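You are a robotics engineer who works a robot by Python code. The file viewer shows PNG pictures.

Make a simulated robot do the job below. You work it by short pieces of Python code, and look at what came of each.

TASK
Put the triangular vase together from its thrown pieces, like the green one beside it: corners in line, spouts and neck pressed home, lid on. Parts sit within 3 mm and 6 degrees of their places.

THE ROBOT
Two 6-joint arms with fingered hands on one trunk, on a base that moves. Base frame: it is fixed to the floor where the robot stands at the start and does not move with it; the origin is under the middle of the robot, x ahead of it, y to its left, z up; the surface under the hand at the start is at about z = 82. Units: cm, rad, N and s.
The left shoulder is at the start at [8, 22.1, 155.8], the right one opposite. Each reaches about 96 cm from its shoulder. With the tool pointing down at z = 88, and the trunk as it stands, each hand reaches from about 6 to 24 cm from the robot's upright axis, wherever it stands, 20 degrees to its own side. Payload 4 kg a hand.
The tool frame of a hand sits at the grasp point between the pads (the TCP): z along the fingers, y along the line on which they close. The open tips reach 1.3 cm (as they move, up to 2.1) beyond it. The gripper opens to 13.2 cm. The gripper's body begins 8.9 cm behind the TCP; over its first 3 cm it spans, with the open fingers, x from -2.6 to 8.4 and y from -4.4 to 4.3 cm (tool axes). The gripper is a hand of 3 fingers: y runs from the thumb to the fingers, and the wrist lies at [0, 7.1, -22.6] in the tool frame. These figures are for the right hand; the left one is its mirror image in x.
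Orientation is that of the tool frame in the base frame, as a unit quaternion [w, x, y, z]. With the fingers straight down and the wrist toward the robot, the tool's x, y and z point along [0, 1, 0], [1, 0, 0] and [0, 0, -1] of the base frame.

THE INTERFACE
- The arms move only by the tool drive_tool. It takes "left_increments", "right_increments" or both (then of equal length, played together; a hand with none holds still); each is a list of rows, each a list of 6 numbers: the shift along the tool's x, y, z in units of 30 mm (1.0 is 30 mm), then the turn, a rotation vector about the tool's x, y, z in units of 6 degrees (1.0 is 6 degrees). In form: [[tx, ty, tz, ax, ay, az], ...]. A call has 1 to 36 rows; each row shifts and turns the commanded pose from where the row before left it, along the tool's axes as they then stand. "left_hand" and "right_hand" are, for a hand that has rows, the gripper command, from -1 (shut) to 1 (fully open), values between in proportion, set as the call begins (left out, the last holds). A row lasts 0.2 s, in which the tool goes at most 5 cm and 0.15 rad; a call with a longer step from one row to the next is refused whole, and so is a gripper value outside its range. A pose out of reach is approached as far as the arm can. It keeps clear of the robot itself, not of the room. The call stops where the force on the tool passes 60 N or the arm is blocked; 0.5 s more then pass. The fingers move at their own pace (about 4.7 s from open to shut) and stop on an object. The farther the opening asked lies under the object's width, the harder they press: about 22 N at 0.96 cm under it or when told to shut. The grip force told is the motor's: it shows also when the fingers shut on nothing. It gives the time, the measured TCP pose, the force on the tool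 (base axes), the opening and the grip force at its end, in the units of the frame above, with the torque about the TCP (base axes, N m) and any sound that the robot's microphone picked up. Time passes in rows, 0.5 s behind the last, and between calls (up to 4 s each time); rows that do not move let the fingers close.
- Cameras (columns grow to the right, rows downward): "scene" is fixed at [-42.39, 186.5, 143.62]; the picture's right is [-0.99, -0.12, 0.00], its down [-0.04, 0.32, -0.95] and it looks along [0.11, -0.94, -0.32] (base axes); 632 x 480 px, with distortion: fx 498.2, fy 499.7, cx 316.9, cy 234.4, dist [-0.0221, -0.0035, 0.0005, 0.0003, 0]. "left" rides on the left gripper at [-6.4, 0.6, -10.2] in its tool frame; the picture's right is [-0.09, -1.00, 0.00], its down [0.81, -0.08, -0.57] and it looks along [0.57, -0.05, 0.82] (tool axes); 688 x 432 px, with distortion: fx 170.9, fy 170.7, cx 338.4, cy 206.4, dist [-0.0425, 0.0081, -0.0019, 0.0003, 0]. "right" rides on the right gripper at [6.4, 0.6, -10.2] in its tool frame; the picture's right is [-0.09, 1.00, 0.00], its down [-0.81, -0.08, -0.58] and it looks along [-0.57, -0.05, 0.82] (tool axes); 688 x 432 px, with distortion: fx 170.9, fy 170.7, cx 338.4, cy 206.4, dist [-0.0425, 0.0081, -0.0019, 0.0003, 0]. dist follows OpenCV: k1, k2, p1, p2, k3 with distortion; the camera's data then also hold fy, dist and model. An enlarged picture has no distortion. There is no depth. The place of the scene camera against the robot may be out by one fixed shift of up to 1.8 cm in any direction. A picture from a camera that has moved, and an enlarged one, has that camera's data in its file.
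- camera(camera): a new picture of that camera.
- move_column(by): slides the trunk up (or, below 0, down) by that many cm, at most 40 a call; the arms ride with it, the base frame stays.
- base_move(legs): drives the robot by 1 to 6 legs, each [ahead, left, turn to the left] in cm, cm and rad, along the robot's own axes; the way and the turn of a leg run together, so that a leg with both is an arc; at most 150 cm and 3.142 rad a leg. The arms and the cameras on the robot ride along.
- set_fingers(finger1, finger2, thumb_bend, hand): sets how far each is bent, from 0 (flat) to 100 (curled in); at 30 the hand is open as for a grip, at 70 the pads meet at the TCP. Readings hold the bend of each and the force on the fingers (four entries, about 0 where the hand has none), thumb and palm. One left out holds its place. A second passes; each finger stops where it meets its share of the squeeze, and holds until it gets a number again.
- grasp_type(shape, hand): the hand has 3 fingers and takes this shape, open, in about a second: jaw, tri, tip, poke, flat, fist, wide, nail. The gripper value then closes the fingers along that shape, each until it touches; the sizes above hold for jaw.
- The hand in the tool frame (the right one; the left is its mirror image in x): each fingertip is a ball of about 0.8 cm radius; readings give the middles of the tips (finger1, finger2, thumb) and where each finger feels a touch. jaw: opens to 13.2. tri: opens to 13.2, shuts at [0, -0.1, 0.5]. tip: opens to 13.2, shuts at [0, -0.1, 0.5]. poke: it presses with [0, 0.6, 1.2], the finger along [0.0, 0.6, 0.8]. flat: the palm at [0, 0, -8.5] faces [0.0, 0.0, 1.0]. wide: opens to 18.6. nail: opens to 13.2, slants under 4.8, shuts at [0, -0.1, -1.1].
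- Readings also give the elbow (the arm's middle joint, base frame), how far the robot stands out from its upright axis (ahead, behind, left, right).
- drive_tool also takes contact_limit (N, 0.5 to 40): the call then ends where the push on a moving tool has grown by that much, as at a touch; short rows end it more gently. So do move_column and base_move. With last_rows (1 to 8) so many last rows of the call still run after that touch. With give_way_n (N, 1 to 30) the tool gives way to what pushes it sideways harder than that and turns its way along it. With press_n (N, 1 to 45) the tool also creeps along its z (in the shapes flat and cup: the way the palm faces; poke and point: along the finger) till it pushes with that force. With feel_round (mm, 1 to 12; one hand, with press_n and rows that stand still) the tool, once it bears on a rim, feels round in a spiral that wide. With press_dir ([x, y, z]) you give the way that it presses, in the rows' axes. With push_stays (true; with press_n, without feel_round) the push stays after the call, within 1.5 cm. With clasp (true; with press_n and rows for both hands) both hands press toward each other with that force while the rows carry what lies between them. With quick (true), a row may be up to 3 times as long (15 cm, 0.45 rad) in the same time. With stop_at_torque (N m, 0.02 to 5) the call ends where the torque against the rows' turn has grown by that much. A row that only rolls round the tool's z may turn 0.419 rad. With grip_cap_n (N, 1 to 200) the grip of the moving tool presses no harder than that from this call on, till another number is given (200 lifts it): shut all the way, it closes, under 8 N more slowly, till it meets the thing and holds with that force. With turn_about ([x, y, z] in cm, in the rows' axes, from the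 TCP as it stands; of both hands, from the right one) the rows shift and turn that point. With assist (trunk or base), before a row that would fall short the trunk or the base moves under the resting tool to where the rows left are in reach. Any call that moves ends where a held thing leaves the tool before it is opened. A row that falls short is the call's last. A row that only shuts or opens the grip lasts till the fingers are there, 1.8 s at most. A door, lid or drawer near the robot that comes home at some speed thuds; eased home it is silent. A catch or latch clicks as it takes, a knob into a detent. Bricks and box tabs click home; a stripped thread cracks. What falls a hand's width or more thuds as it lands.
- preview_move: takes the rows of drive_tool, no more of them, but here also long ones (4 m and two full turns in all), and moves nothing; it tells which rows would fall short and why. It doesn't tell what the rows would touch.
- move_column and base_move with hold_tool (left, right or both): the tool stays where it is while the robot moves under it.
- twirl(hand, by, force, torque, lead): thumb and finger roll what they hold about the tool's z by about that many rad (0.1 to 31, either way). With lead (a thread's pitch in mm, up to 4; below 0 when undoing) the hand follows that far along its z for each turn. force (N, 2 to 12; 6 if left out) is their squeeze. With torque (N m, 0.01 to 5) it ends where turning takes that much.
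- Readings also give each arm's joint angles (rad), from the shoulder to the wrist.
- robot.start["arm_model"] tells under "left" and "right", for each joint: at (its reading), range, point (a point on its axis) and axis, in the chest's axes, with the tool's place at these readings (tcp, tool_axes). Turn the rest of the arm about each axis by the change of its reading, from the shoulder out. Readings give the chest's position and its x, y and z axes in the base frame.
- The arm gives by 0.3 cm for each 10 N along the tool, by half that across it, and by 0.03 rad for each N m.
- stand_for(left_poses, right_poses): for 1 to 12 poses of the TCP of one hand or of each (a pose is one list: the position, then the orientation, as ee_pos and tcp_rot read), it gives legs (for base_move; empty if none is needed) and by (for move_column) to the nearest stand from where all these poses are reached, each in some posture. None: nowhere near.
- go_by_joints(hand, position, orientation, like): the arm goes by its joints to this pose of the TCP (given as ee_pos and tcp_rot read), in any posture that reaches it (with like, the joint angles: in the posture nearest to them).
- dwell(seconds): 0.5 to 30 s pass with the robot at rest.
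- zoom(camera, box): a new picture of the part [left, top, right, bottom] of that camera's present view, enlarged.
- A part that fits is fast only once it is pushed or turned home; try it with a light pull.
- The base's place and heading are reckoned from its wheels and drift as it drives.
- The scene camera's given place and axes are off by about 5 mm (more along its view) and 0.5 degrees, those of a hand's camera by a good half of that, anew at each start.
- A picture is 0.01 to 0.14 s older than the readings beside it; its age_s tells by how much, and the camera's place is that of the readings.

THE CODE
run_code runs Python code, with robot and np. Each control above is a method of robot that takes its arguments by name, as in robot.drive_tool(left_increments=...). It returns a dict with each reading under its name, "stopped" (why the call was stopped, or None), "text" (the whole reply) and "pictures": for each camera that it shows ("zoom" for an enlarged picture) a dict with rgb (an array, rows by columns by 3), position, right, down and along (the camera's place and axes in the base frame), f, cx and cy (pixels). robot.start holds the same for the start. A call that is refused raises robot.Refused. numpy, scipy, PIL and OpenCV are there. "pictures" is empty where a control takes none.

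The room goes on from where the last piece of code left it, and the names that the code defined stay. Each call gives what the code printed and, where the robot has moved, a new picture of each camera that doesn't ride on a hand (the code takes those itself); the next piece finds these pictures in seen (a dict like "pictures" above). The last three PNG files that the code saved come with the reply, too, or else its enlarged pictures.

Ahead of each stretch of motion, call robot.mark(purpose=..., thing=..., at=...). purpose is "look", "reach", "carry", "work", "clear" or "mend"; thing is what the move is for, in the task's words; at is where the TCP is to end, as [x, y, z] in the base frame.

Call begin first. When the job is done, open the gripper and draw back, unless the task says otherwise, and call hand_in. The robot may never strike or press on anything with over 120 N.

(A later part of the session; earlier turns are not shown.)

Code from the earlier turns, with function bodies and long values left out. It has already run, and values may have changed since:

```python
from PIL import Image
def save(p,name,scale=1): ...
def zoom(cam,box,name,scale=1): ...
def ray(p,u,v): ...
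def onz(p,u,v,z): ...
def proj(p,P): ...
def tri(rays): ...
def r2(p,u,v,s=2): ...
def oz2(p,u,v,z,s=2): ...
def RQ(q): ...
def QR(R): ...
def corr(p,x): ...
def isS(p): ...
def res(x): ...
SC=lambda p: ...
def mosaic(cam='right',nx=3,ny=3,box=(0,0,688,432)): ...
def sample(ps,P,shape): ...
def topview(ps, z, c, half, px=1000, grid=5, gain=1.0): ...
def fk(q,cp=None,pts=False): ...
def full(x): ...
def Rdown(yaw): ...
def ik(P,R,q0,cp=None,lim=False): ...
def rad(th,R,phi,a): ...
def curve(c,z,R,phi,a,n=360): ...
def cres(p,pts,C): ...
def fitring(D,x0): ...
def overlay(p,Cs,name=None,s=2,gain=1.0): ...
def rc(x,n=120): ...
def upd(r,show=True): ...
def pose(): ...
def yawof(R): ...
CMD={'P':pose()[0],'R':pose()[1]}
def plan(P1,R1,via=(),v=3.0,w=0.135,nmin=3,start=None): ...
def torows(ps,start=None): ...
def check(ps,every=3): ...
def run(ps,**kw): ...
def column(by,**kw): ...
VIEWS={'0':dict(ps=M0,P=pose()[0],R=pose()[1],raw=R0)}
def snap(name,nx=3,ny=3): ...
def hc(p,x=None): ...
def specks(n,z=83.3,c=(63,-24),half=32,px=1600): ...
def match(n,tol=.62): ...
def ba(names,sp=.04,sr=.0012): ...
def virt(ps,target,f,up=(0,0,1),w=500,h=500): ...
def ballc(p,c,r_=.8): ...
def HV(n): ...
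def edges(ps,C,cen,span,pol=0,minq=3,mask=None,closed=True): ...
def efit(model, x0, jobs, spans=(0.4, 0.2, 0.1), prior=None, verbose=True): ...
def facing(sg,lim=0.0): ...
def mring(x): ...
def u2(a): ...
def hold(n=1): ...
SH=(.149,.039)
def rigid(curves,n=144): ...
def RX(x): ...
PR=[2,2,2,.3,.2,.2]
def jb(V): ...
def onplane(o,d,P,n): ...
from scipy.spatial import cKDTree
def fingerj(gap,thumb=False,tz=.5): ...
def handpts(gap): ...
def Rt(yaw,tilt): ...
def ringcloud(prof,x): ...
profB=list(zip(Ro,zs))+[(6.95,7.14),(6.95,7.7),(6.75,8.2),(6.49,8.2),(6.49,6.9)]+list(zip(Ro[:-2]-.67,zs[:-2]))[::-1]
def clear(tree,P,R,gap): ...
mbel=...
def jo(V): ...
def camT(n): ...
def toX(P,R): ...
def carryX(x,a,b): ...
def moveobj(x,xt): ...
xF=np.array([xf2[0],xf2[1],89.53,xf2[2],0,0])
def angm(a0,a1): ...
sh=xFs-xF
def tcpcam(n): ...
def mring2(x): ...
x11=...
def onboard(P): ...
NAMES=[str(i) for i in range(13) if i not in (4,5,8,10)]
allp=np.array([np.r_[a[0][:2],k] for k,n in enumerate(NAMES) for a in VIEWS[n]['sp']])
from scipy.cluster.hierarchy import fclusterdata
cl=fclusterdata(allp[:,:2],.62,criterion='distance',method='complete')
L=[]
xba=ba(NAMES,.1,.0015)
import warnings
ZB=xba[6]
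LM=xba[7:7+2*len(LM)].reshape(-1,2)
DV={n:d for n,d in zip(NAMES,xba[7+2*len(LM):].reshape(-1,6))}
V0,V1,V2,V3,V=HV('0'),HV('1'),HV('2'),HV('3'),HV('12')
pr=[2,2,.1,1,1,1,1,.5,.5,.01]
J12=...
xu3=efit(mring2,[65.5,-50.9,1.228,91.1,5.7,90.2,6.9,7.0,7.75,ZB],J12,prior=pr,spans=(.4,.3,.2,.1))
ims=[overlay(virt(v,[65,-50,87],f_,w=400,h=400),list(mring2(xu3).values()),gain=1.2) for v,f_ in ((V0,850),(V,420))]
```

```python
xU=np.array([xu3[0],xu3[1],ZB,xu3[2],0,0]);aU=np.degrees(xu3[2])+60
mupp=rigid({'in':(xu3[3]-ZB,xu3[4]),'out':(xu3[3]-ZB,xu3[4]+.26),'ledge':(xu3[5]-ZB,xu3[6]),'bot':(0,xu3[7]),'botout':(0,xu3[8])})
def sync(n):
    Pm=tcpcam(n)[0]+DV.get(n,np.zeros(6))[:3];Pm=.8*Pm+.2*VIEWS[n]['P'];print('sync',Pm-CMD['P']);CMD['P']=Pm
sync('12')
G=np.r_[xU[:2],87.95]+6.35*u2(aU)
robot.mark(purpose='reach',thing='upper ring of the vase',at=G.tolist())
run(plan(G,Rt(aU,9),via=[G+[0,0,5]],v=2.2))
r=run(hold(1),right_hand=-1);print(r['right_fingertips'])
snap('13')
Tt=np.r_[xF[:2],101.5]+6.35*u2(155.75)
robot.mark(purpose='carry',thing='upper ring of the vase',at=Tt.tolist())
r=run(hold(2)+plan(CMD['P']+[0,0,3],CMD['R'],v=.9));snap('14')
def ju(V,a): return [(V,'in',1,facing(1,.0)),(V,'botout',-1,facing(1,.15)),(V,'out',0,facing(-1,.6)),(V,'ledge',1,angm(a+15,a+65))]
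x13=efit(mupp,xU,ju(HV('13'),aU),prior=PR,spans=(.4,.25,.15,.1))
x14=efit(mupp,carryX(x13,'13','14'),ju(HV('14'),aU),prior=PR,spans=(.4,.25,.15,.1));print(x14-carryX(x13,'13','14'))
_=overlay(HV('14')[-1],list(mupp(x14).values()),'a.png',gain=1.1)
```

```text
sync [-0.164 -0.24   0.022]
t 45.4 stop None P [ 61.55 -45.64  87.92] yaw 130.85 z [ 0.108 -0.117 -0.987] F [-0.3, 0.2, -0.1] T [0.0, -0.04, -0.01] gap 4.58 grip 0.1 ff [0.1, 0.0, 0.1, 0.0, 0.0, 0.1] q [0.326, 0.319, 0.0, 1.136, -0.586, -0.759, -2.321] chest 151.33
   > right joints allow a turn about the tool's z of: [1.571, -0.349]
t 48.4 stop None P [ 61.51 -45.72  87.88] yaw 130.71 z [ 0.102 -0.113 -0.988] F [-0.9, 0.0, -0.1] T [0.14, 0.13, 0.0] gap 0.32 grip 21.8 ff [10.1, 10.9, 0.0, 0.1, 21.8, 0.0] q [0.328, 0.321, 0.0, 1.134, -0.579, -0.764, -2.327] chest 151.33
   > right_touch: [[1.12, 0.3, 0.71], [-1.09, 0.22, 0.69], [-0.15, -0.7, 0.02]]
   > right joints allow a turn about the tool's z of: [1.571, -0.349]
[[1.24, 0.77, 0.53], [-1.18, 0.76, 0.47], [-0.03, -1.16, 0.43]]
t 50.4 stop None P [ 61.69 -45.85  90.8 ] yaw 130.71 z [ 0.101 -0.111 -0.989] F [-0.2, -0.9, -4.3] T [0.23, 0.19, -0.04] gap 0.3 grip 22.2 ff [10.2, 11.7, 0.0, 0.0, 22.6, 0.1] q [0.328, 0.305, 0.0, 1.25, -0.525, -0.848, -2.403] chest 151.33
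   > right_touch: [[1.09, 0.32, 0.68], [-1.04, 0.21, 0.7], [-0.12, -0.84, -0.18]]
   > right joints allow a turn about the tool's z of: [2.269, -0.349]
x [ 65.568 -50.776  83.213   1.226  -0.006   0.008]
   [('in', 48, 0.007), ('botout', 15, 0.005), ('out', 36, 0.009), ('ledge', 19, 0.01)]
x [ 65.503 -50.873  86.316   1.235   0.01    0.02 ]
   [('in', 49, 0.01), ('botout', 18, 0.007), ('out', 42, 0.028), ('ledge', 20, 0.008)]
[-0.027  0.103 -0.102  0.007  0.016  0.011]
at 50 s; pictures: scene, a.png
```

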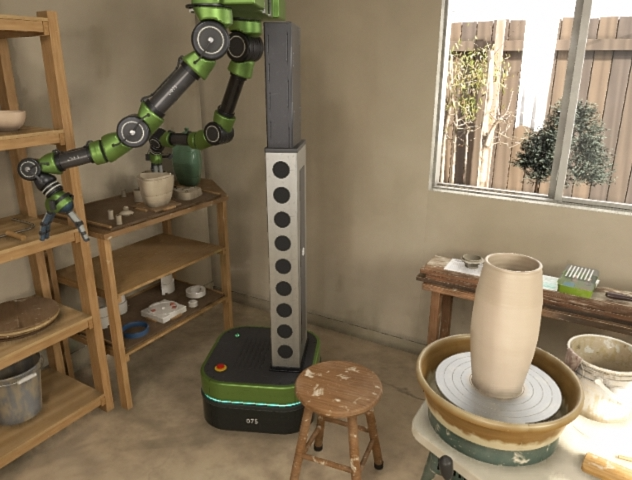

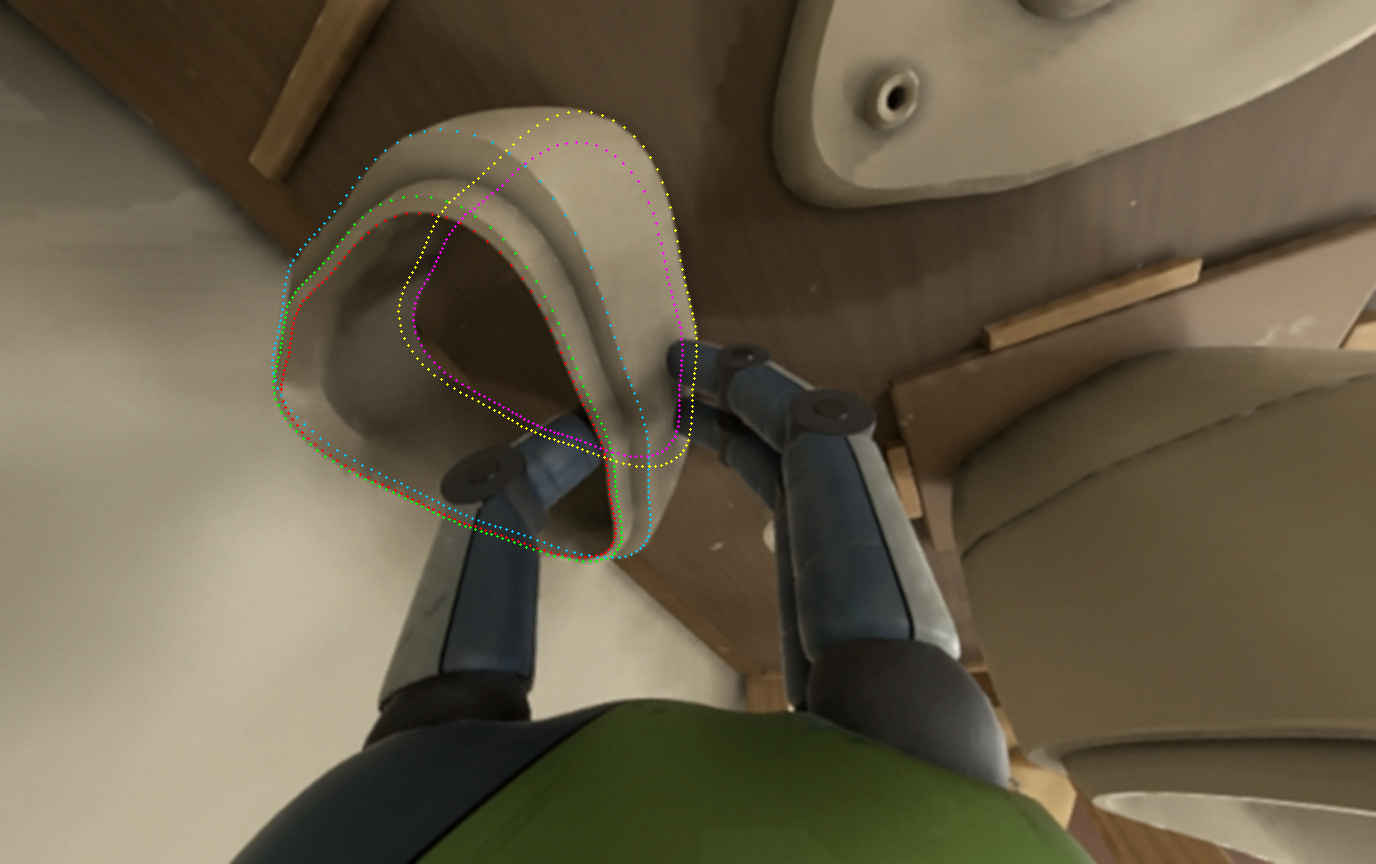

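```python
k=7.73/7.8
mbt=rigid({'in':(0.92,6.49*k),'out':(0.92,6.75*k),'ledge':(0,7.73)})   # top of the belly ring, origin on its ledge
V=HV('11');xS1=efit(mbt,[53.45,-24.85,97.05,1.673,0,0],[(V,'in',1,facing(1,.0)),(V,'out',0,facing(-1,.6)),(V,'ledge',1,angm(110,205))],prior=[1,1,1,.1,.003,.003],spans=(.3,.15,.1))
sync('14')
xt=np.r_[xS1[:4],0,0];P1,R1=moveobj(x14,xt+[0,0,2.3,0,0,0]);P0=CMD['P']
ps=plan(P1,R1,via=[P0+[0,0,13],P0+[0,0,16],np.r_[(P0[:2]+2*P1[:2])/3,P1[2]+1.5]],v=3.0,w=.08)
def objclear(ps,C,tree):
    Cl=(C-CMD['P'])@CMD['R'];return np.array([tree.query(Cl@R.T+P)[0].min() for P,R in ps])
tV=cKDTree(ringcloud(profB,xt-[0,0,7.2,0,0,0]))
cl_=objclear(ps,mupp(x14)['botout'],tV);ch=min(clear(tV,P,R,.4).min() for P,R in ps);print(cl_.round(1),ch);check(ps,30)
assert cl_.min()>1.1 and ch>1.5
robot.mark(purpose='carry',thing='upper ring of the vase',at=(P1-[0,0,2.3]).tolist())
run(ps);snap('15');V=HV('15')
x15=carryX(x14,'14','15');print(x15)
_=overlay(V[-1],list(mupp(x15).values())+list(mbt(xt).values()),'a.png',gain=1.1);VIEWS['15']['sc']=zoom('scene',[125,152,185,197],'b.png',2)
```

```text
x [ 53.582 -24.891  96.899   1.675  -0.008   0.   ]
   [('in', 52, 0.021), ('out', 41, 0.008), ('ledge', 38, 0.016)]
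sync [ 0.157  0.134 -0.046]
[14.7 14.3 13.6 12.8 11.5  9.6  7.3  5.1  3.1  2.6  2.5  2.2  1.9  1.6  1.5  1.6] 4.4678138904211515
0 [ 61.6 -45.9  91.4] 131 [ 0.33  0.31  1.24 -0.53 -0.85 -2.4 ] 0.0 OK
15 [ 47.9 -22.  103.7] 156 [-0.15 -0.17  2.17 -0.45 -1.24 -2.59] 0.0 OK
t 54.6 stop None P [ 47.94 -21.82 103.66] yaw 155.60 z [ 0.166 -0.063 -0.984] F [0.3, -0.1, -4.9] T [0.15, 0.23, -0.01] gap 0.3 grip 21.9 ff [10.5, 11.8, 0.0, 0.0, 22.9, 0.0] q [-0.152, -0.18, 0.0, 2.185, -0.45, -1.243, -2.587] chest 151.24
   > right_touch: [[1.06, 0.31, 0.73], [-1.09, 0.17, 0.65], [-0.1, -0.82, -0.03]]
   > right joints allow a turn about the tool's z of: [1.222, -0.349]
[ 53.561 -24.841  99.115   1.67   -0.003  -0.008]
at 55 s; pictures: scene, a.png, b.png
```

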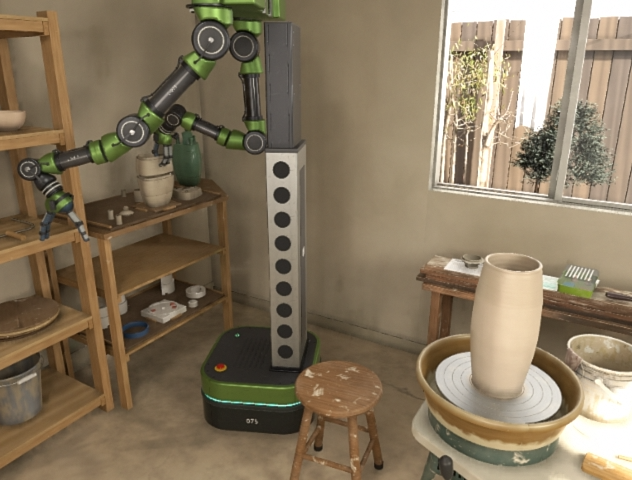

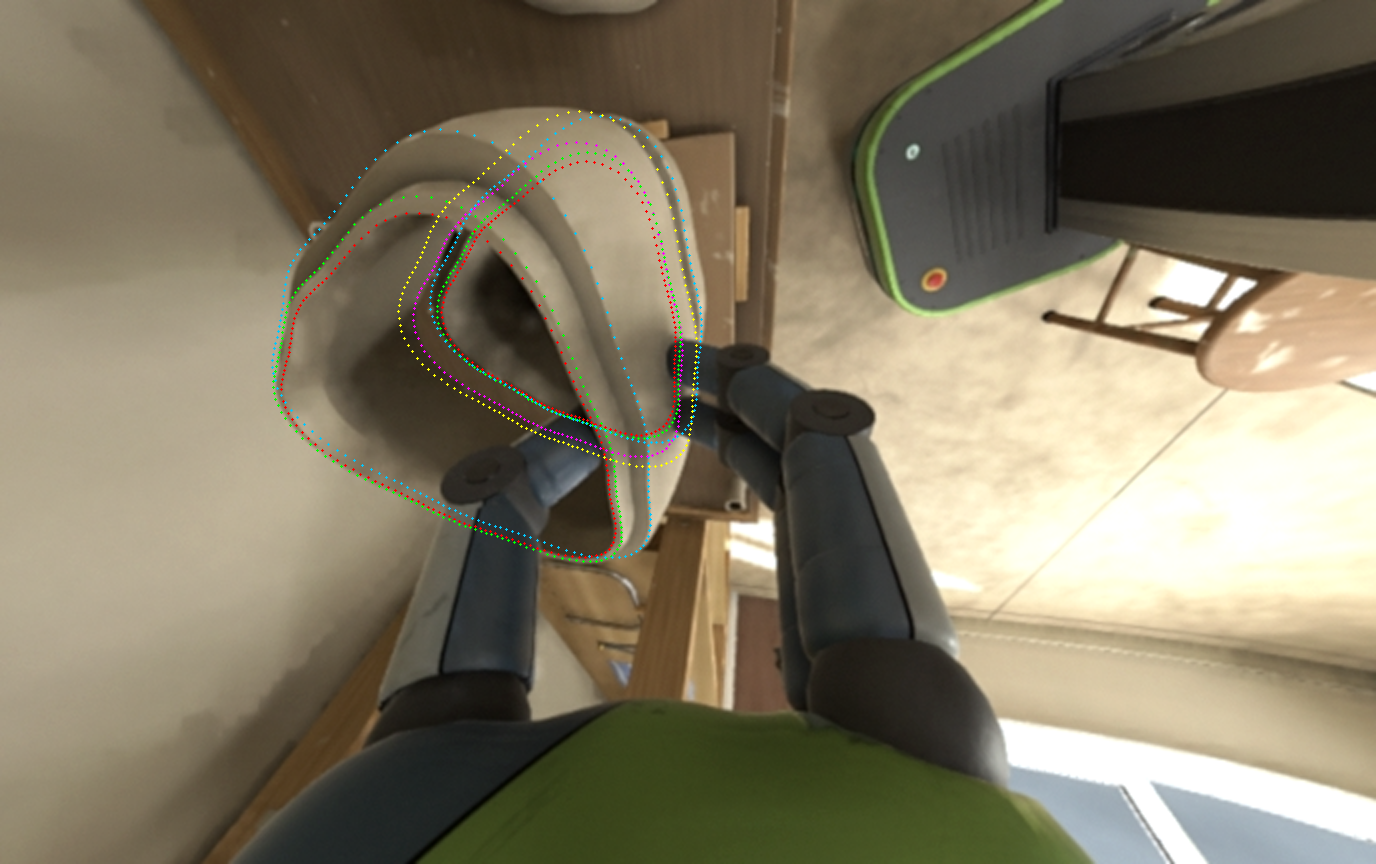

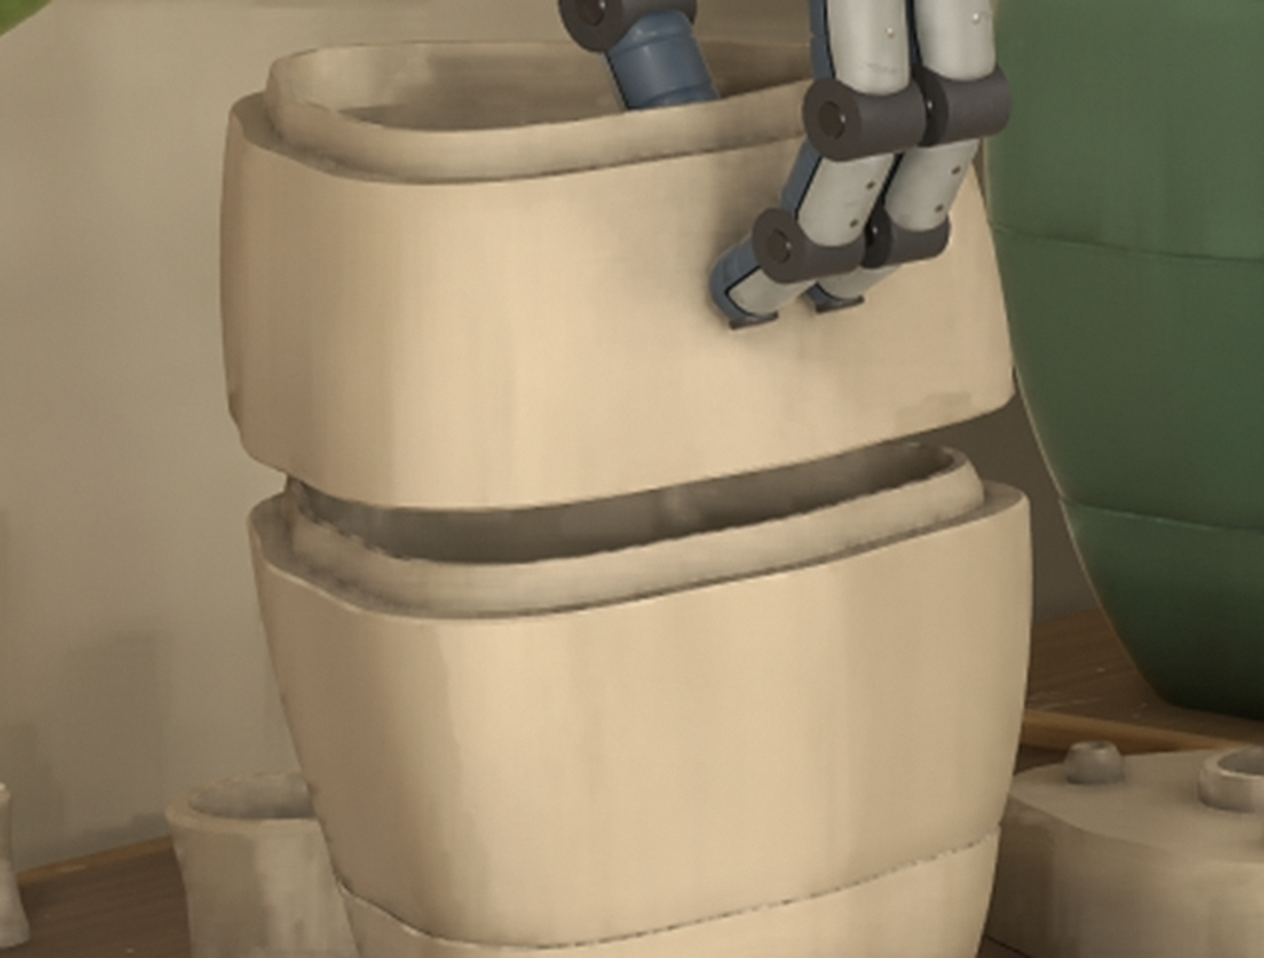

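```python
x15=efit(mupp,x15,ju(V,155.8)[:1]+ju(V,155.8)[2:]+[(V,'bot',1,angm(-50,50)),(V,'botout',-1,angm(170,215))],prior=PR,spans=(.2,.15,.1))
xS15=efit(mbt,xt,[(V,'out',-1,angm(-50,50)),(V,'ledge',-1,angm(205,222))],prior=[1,1,.15,.01,.002,.002],spans=(.35,.2,.1))
print('ring-seat',x15-xS15)
sc=[SC(VIEWS['15']['sc'])]
xFs=efit(mbt,xt+sh*[1,1,0,0,0,0],[(sc,'ledge',0,angm(0,225))],prior=[1,1,.01,.002,.002,.002],spans=(.4,.2,.1))
x15s=efit(mupp,x15-xS15+xFs,[(sc,'botout',-1,angm(0,220))],prior=[.3,.3,.1,.01,.01,.01],spans=(.3,.2,.1));d=x15s-xFs;print(d,'lateral',d[:2]@[.914,.407],(x15-xS15)[:2]@[.914,.407])
_=overlay(sc[0],[mupp(x15-xS15+xFs)[k] for k in('botout','in','ledge')]+[mbt(xFs)['ledge']],'b.png')
p=virt(V,xt[:3]+[0,0,1],520,w=640,h=520);_=overlay(p,[mupp(x15)['botout'],mupp(x15)['bot'],mbt(xS15)['ledge'],mbt(xS15)['out']],'a.png',gain=1.3)
```

```text
x [ 53.561 -24.744  99.123   1.677   0.006  -0.005]
   [('in', 45, 0.003), ('out', 42, 0.004), ('ledge', 20, 0.011), ('bot', 9, 0.009), ('botout', 18, 0.006)]
x [ 53.295 -24.721  96.91    1.675  -0.     -0.   ]
   [('out', 38, 0.021), ('ledge', 7, 0.016)]
ring-seat [ 0.266 -0.023  2.213  0.001  0.006 -0.005]
x [ 53.875 -25.319  96.897   1.676  -0.003  -0.001]
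   [('ledge', 85, 0.009)]
x [ 54.013 -25.531  99.123   1.666  -0.004  -0.007]
   [('botout', 77, 0.011)]
[ 0.138 -0.211  2.226 -0.009 -0.001 -0.006] lateral 0.04007732069795858 0.2333804026448812
at 55 s; pictures: b.png, a.png
```

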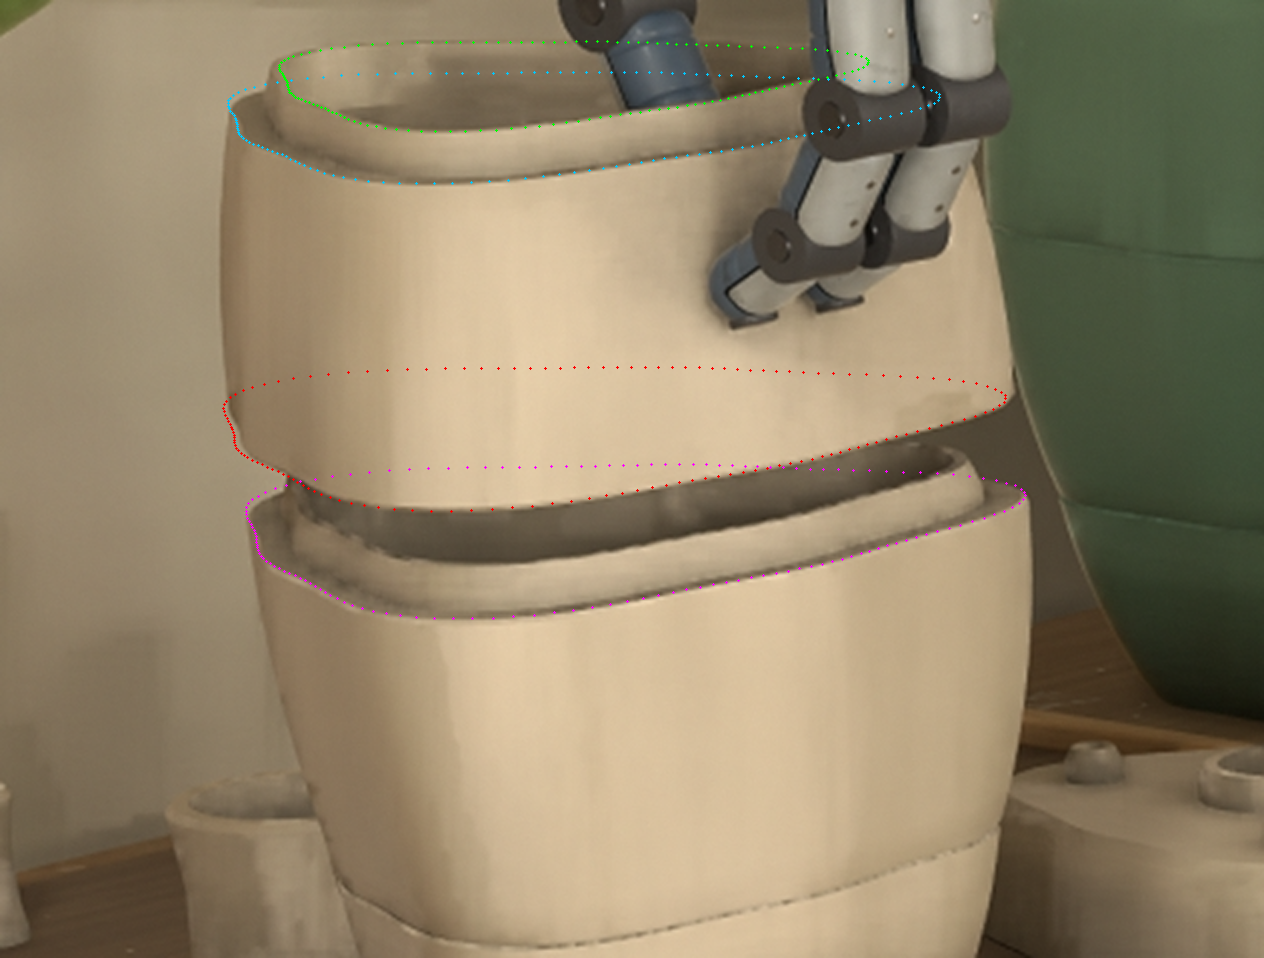

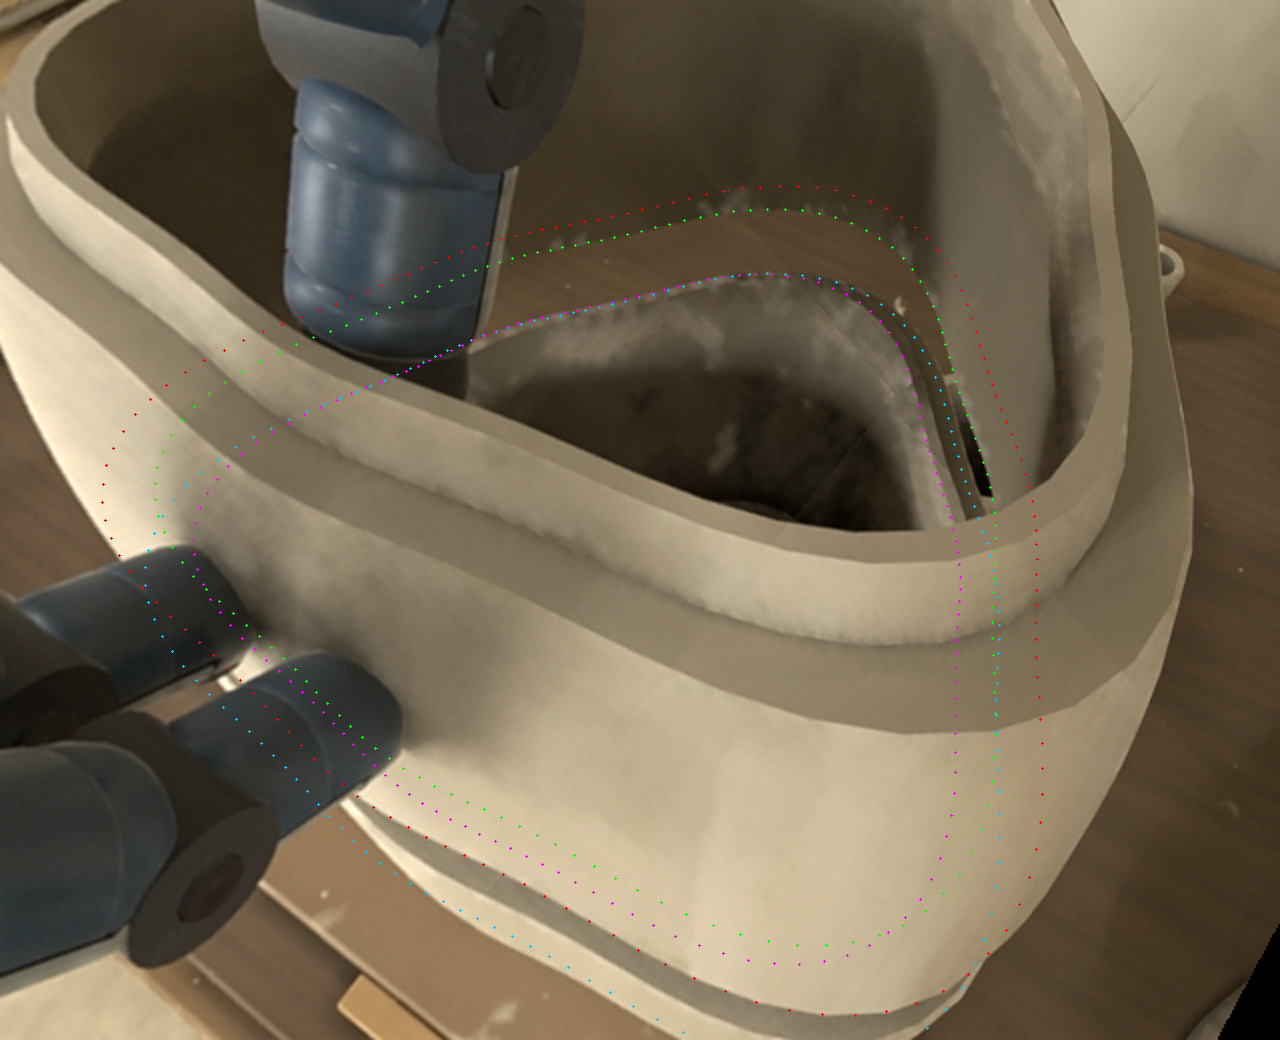

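```python
mbt2=rigid({'in':(0.9,6.49*k),'out':(0.9,6.75*k),'ledge':(0,7.73),'lt':(0.0,7.62)})
xS15=efit(mbt2,xt+[-.1,.15,0,0,0,0],[(V,'out',-1,angm(-10,50)),(V,'lt',1,angm(165,215))],prior=[1,1,.15,.01,.002,.002],spans=(.25,.15,.1));print(x15-xS15)
off=np.clip(x15-xS15,-.15,.15)*.5+np.array([.04,0,0,0,0,0])*.5;off[2]=2.22
P1,R1=moveobj(x15,np.r_[x15[:3]-off[:3]-[0,0,.15],1.675,0,0])
robot.mark(purpose='carry',thing='upper ring of the vase',at=P1.tolist())
r=run(plan(P1,R1,via=[P1+[0,0,2]],v=.45)+[(P1,R1)]*2,contact_limit=9);print(r.get('right_mean force'))
_=zoom('scene',[125,152,185,197],'b.png',2)
```

```text
x [ 53.499 -24.962  96.887   1.677  -0.     -0.   ]
   [('out', 24, 0.004), ('lt', 20, 0.004)]
[ 0.062  0.218  2.235 -0.     0.006 -0.005]
t 56.9 stop None P [ 47.66 -21.94 101.4 ] yaw 155.74 z [ 0.161 -0.069 -0.985] F [1.0, -1.6, -2.1] T [0.12, 0.21, -0.03] gap 0.33 grip 21.9 ff [10.2, 11.0, 0.1, 0.0, 22.6, 0.0] q [-0.154, -0.195, 0.0, 2.131, -0.466, -1.187, -2.557] chest 151.24
   > right_touch: [[1.09, 0.17, 0.61], [-1.19, 0.17, 0.71], [-0.12, -0.76, -0.04]]
   > right joints allow a turn about the tool's z of: [1.222, -0.349]
[0.49, -1.28, -2.56]
at 57 s; pictures: scene, b.png
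```

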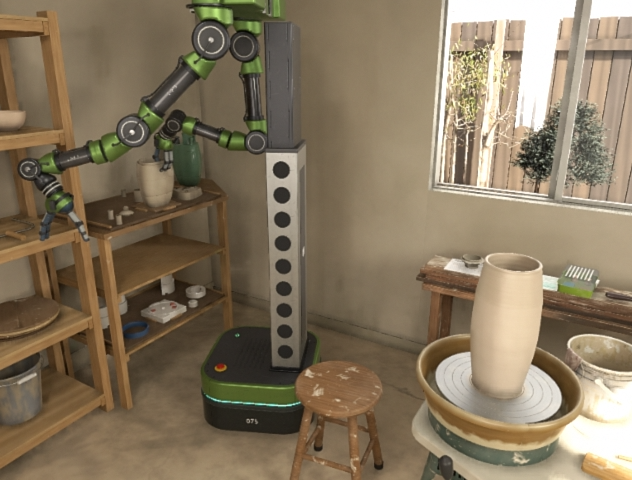

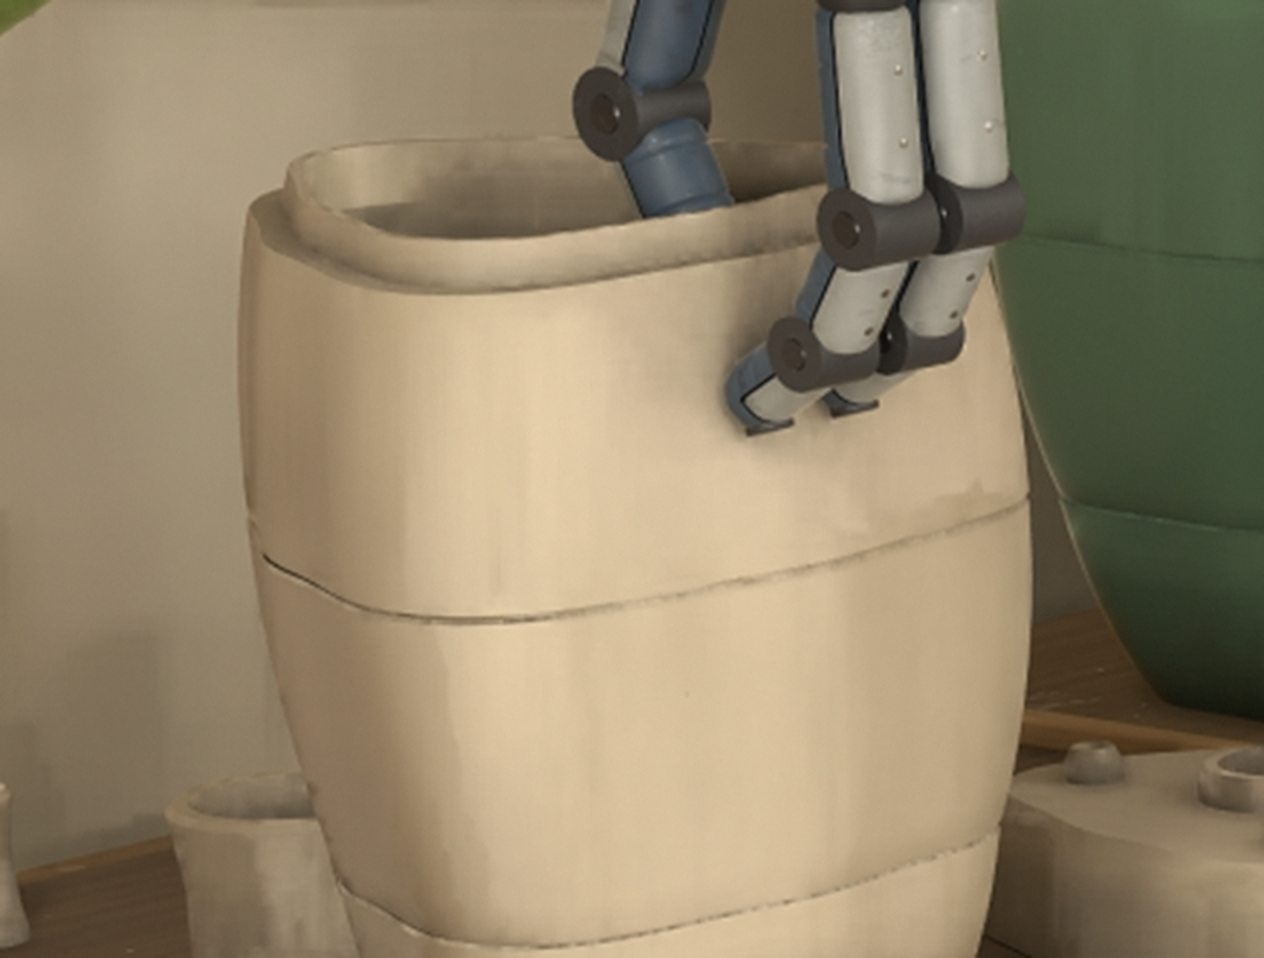

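```python
robot.mark(purpose='clear',thing='upper ring of the vase',at=(CMD['P']+[0,0,6]).tolist())
r=run(hold(1),right_hand=-0.42);snap('16');VIEWS['16']['sc']=zoom('scene',[125,152,185,197],'b.png',2)
def circ(c,z,r_,n=72): return curve(c,z,r_,0,(),n)
def msh(x):
    c=x[:2];d={'botout':curve(c,ZB,x[3],x[2],SH,144),'top':curve(c,x[4],x[5],x[2],SH,144),'cin':circ(c,x[6],x[7]),'cout':circ(c,x[6],x[8]),'cbase':circ(c,x[4],x[12])}
    for i in range(3): d['p%d'%i]=circ(c+x[9]*u2(np.degrees(x[2])+120*i)[:2],x[10],x[11],24)
    return d
xs0=[45.9,-44.3,np.radians(111),6.96,86.8,6.1,87.8,1.45,1.7,5.1,87.8,.22,2.0]
ims=[overlay(virt(HV(n),[46,-44.3,86],f_,w=340,h=300),list(msh(np.array(xs0)).values()),gain=1.2) for n,f_ in (('0',700),('1',700),('12',400),('9',620))]
Image.fromarray(np.vstack([np.hstack(ims[:2]),np.hstack(ims[2:])])).save('a.png')
```

```text
t 58.5 stop None P [ 47.64 -21.97 101.3 ] yaw 155.74 z [ 0.161 -0.069 -0.985] F [-0.6, 0.1, -0.4] T [-0.01, -0.03, -0.03] gap 5.3 grip 0.2 ff [0.1, 0.0, 0.0, 0.0, 0.1, 0.0] q [-0.152, -0.195, 0.0, 2.128, -0.466, -1.183, -2.557] chest 151.22
   > right joints allow a turn about the tool's z of: [1.222, -0.349]
at 58 s; pictures: scene, b.png, a.png
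```

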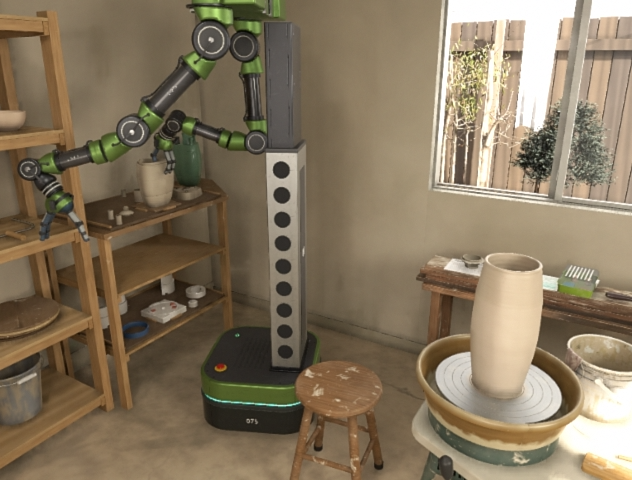

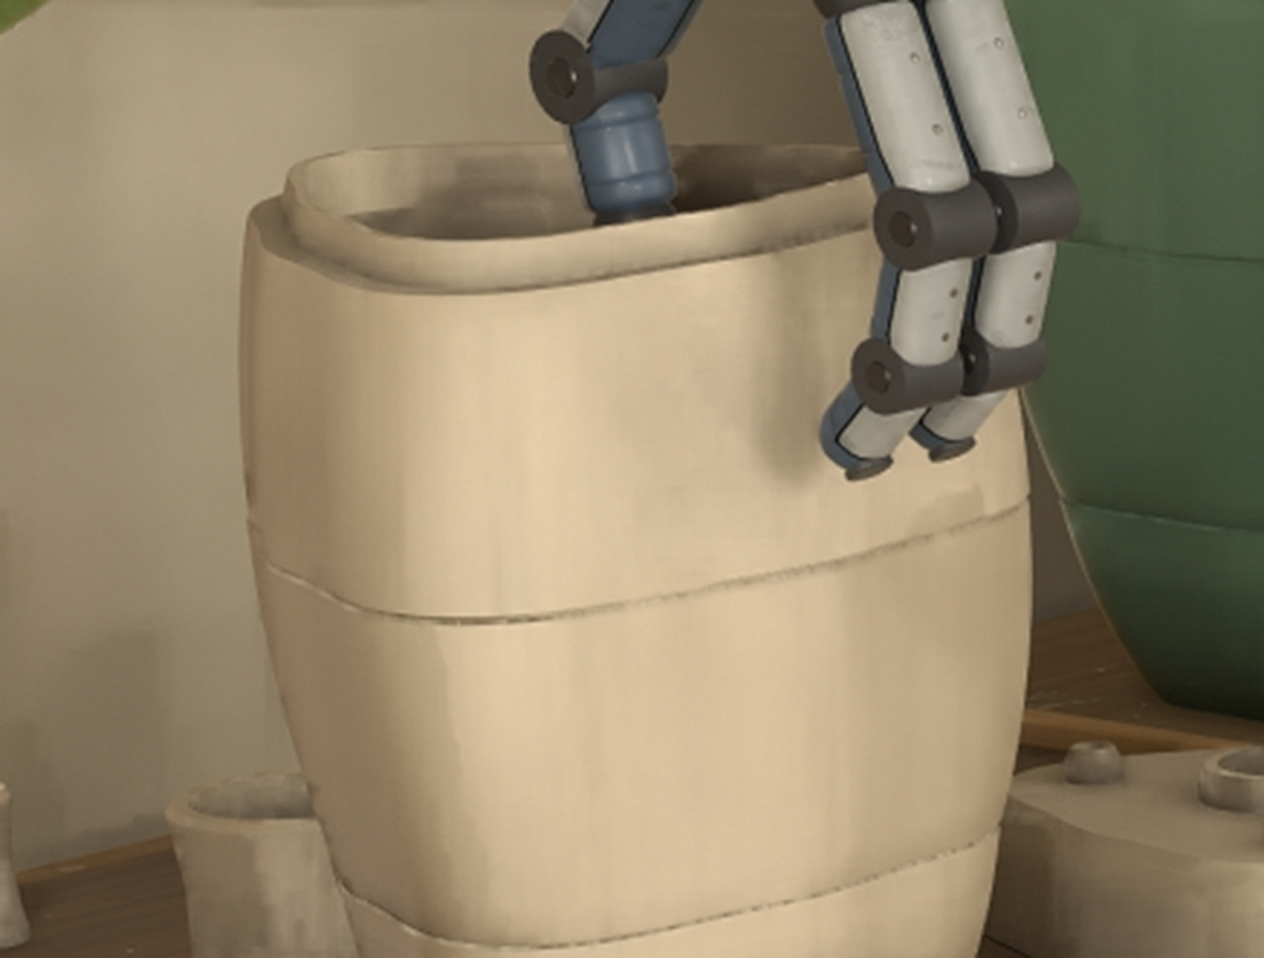

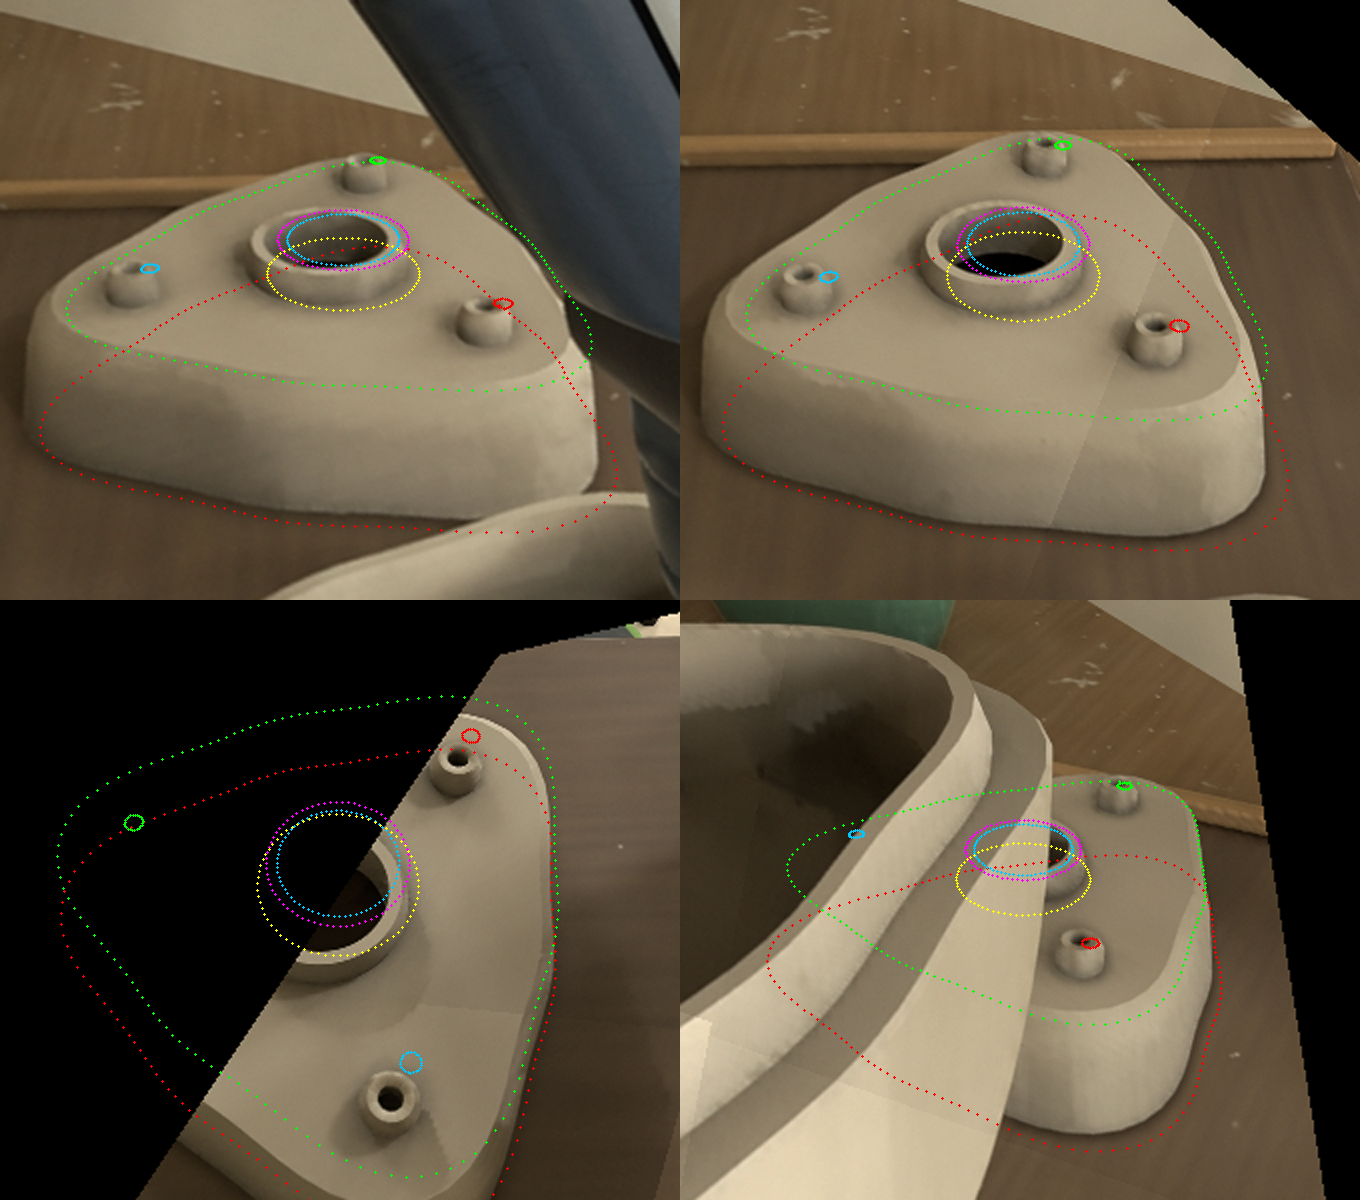

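```python
vp={n:virt(HV(n),[46,-44.3,86],f_,w=340,h=300) for n,f_ in (('0',700),('1',700),('12',400),('9',620))}
pg=[tri([r2(vp['0'],484,305),r2(vp['1'],1156-680,322),r2(vp['12'],458,757-600),r2(vp['9'],1081-680,939-600)]),
tri([r2(vp['0'],366,160),r2(vp['1'],1046-680,143),r2(vp['9'],1119-680,783-600)]),
tri([r2(vp['0'],129,269),r2(vp['1'],803-680,273),r2(vp['12'],391,1099-600)])]
for a in pg: print(a)
c=np.mean([a[0] for a in pg],0);print(c,[(np.linalg.norm(a[0]-c),np.degrees(np.arctan2(*(a[0]-c)[1::-1]))) for a in pg])
V9,V12,V14=HV('9'),HV('12'),HV('14')
xs=efit(msh,[c[0],c[1],np.radians(112),6.96,86.75,6.1,87.7,1.55,1.85,5.15,87.7,.25,2.1],[(V0,'botout',-1,angm(0,80)),(V1,'botout',-1,angm(0,125)),(V9,'botout',-1,angm(110,170)),(V1,'top',0,angm(-10,200)),(V9,'top',1,angm(110,200)),(V12,'top',0,angm(0,110)),(V1,'cin',1,facing(1,.2)),(V12,'cin',1,angm(0,100)),(V12,'cout',-1,angm(-10,70)),(V12,'p0',1),(V12,'p2',1),(V1,'p0',1),(V1,'p1',1),(V1,'p2',1)],spans=(.25,.15,.1),prior=[1,1,.1,.3,.3,.3,.3,.3,.3,.3,.3,.1,.1])
print(np.degrees(xs[2]))
ims=[overlay(vp[n],list(msh(xs).values()),gain=1.2) for n in vp]
Image.fromarray(np.vstack([np.hstack(ims[:2]),np.hstack(ims[2:])])).save('a.png')
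_=zoom('scene',[172,180,204,204],'b.png',2)
```

```text
(array([ 44.325, -40.062,  87.562]), [np.float64(0.05617885816642234), np.float64(0.07406999971737634), np.float64(0.04634818820979796), np.float64(0.03386105024404211)])
(array([ 42.821, -48.877,  87.575]), [np.float64(0.07615508816150544), np.float64(0.08345736852825714), np.float64(0.008879238322905766)])
(array([ 51.342, -45.784,  87.559]), [np.float64(0.0887729388648391), np.float64(0.05384430907971803), np.float64(0.044058457573123135)])
[ 46.163 -44.908  87.565] [(np.float64(5.1822970320666375), np.float64(110.77079764544132)), (np.float64(5.188575673680212), np.float64(-130.09246064609363)), (np.float64(5.252950329053818), np.float64(-9.60185757717901))]
x [ 46.186 -44.991   1.933   6.952  86.759   6.153  87.592   1.69    2.011   5.229  87.485   0.227   2.1  ]
   [('botout', 32, 0.068), ('botout', 51, 0.014), ('botout', 24, 0.056), ('top', 66, 0.015), ('top', 28, 0.011), ('top', 33, 0.005), ('cin', 14, 0.021), ('cin', 20, 0.009), ('cout', 16, 0.004), ('p0', 24, 0.02), ('p2', 24, 0.03), ('p0', 24, 0.02), ('p1', 24, 0.008), ('p2', 24, 0.009)]
110.73211133028838
at 58 s; pictures: a.png, b.png
```

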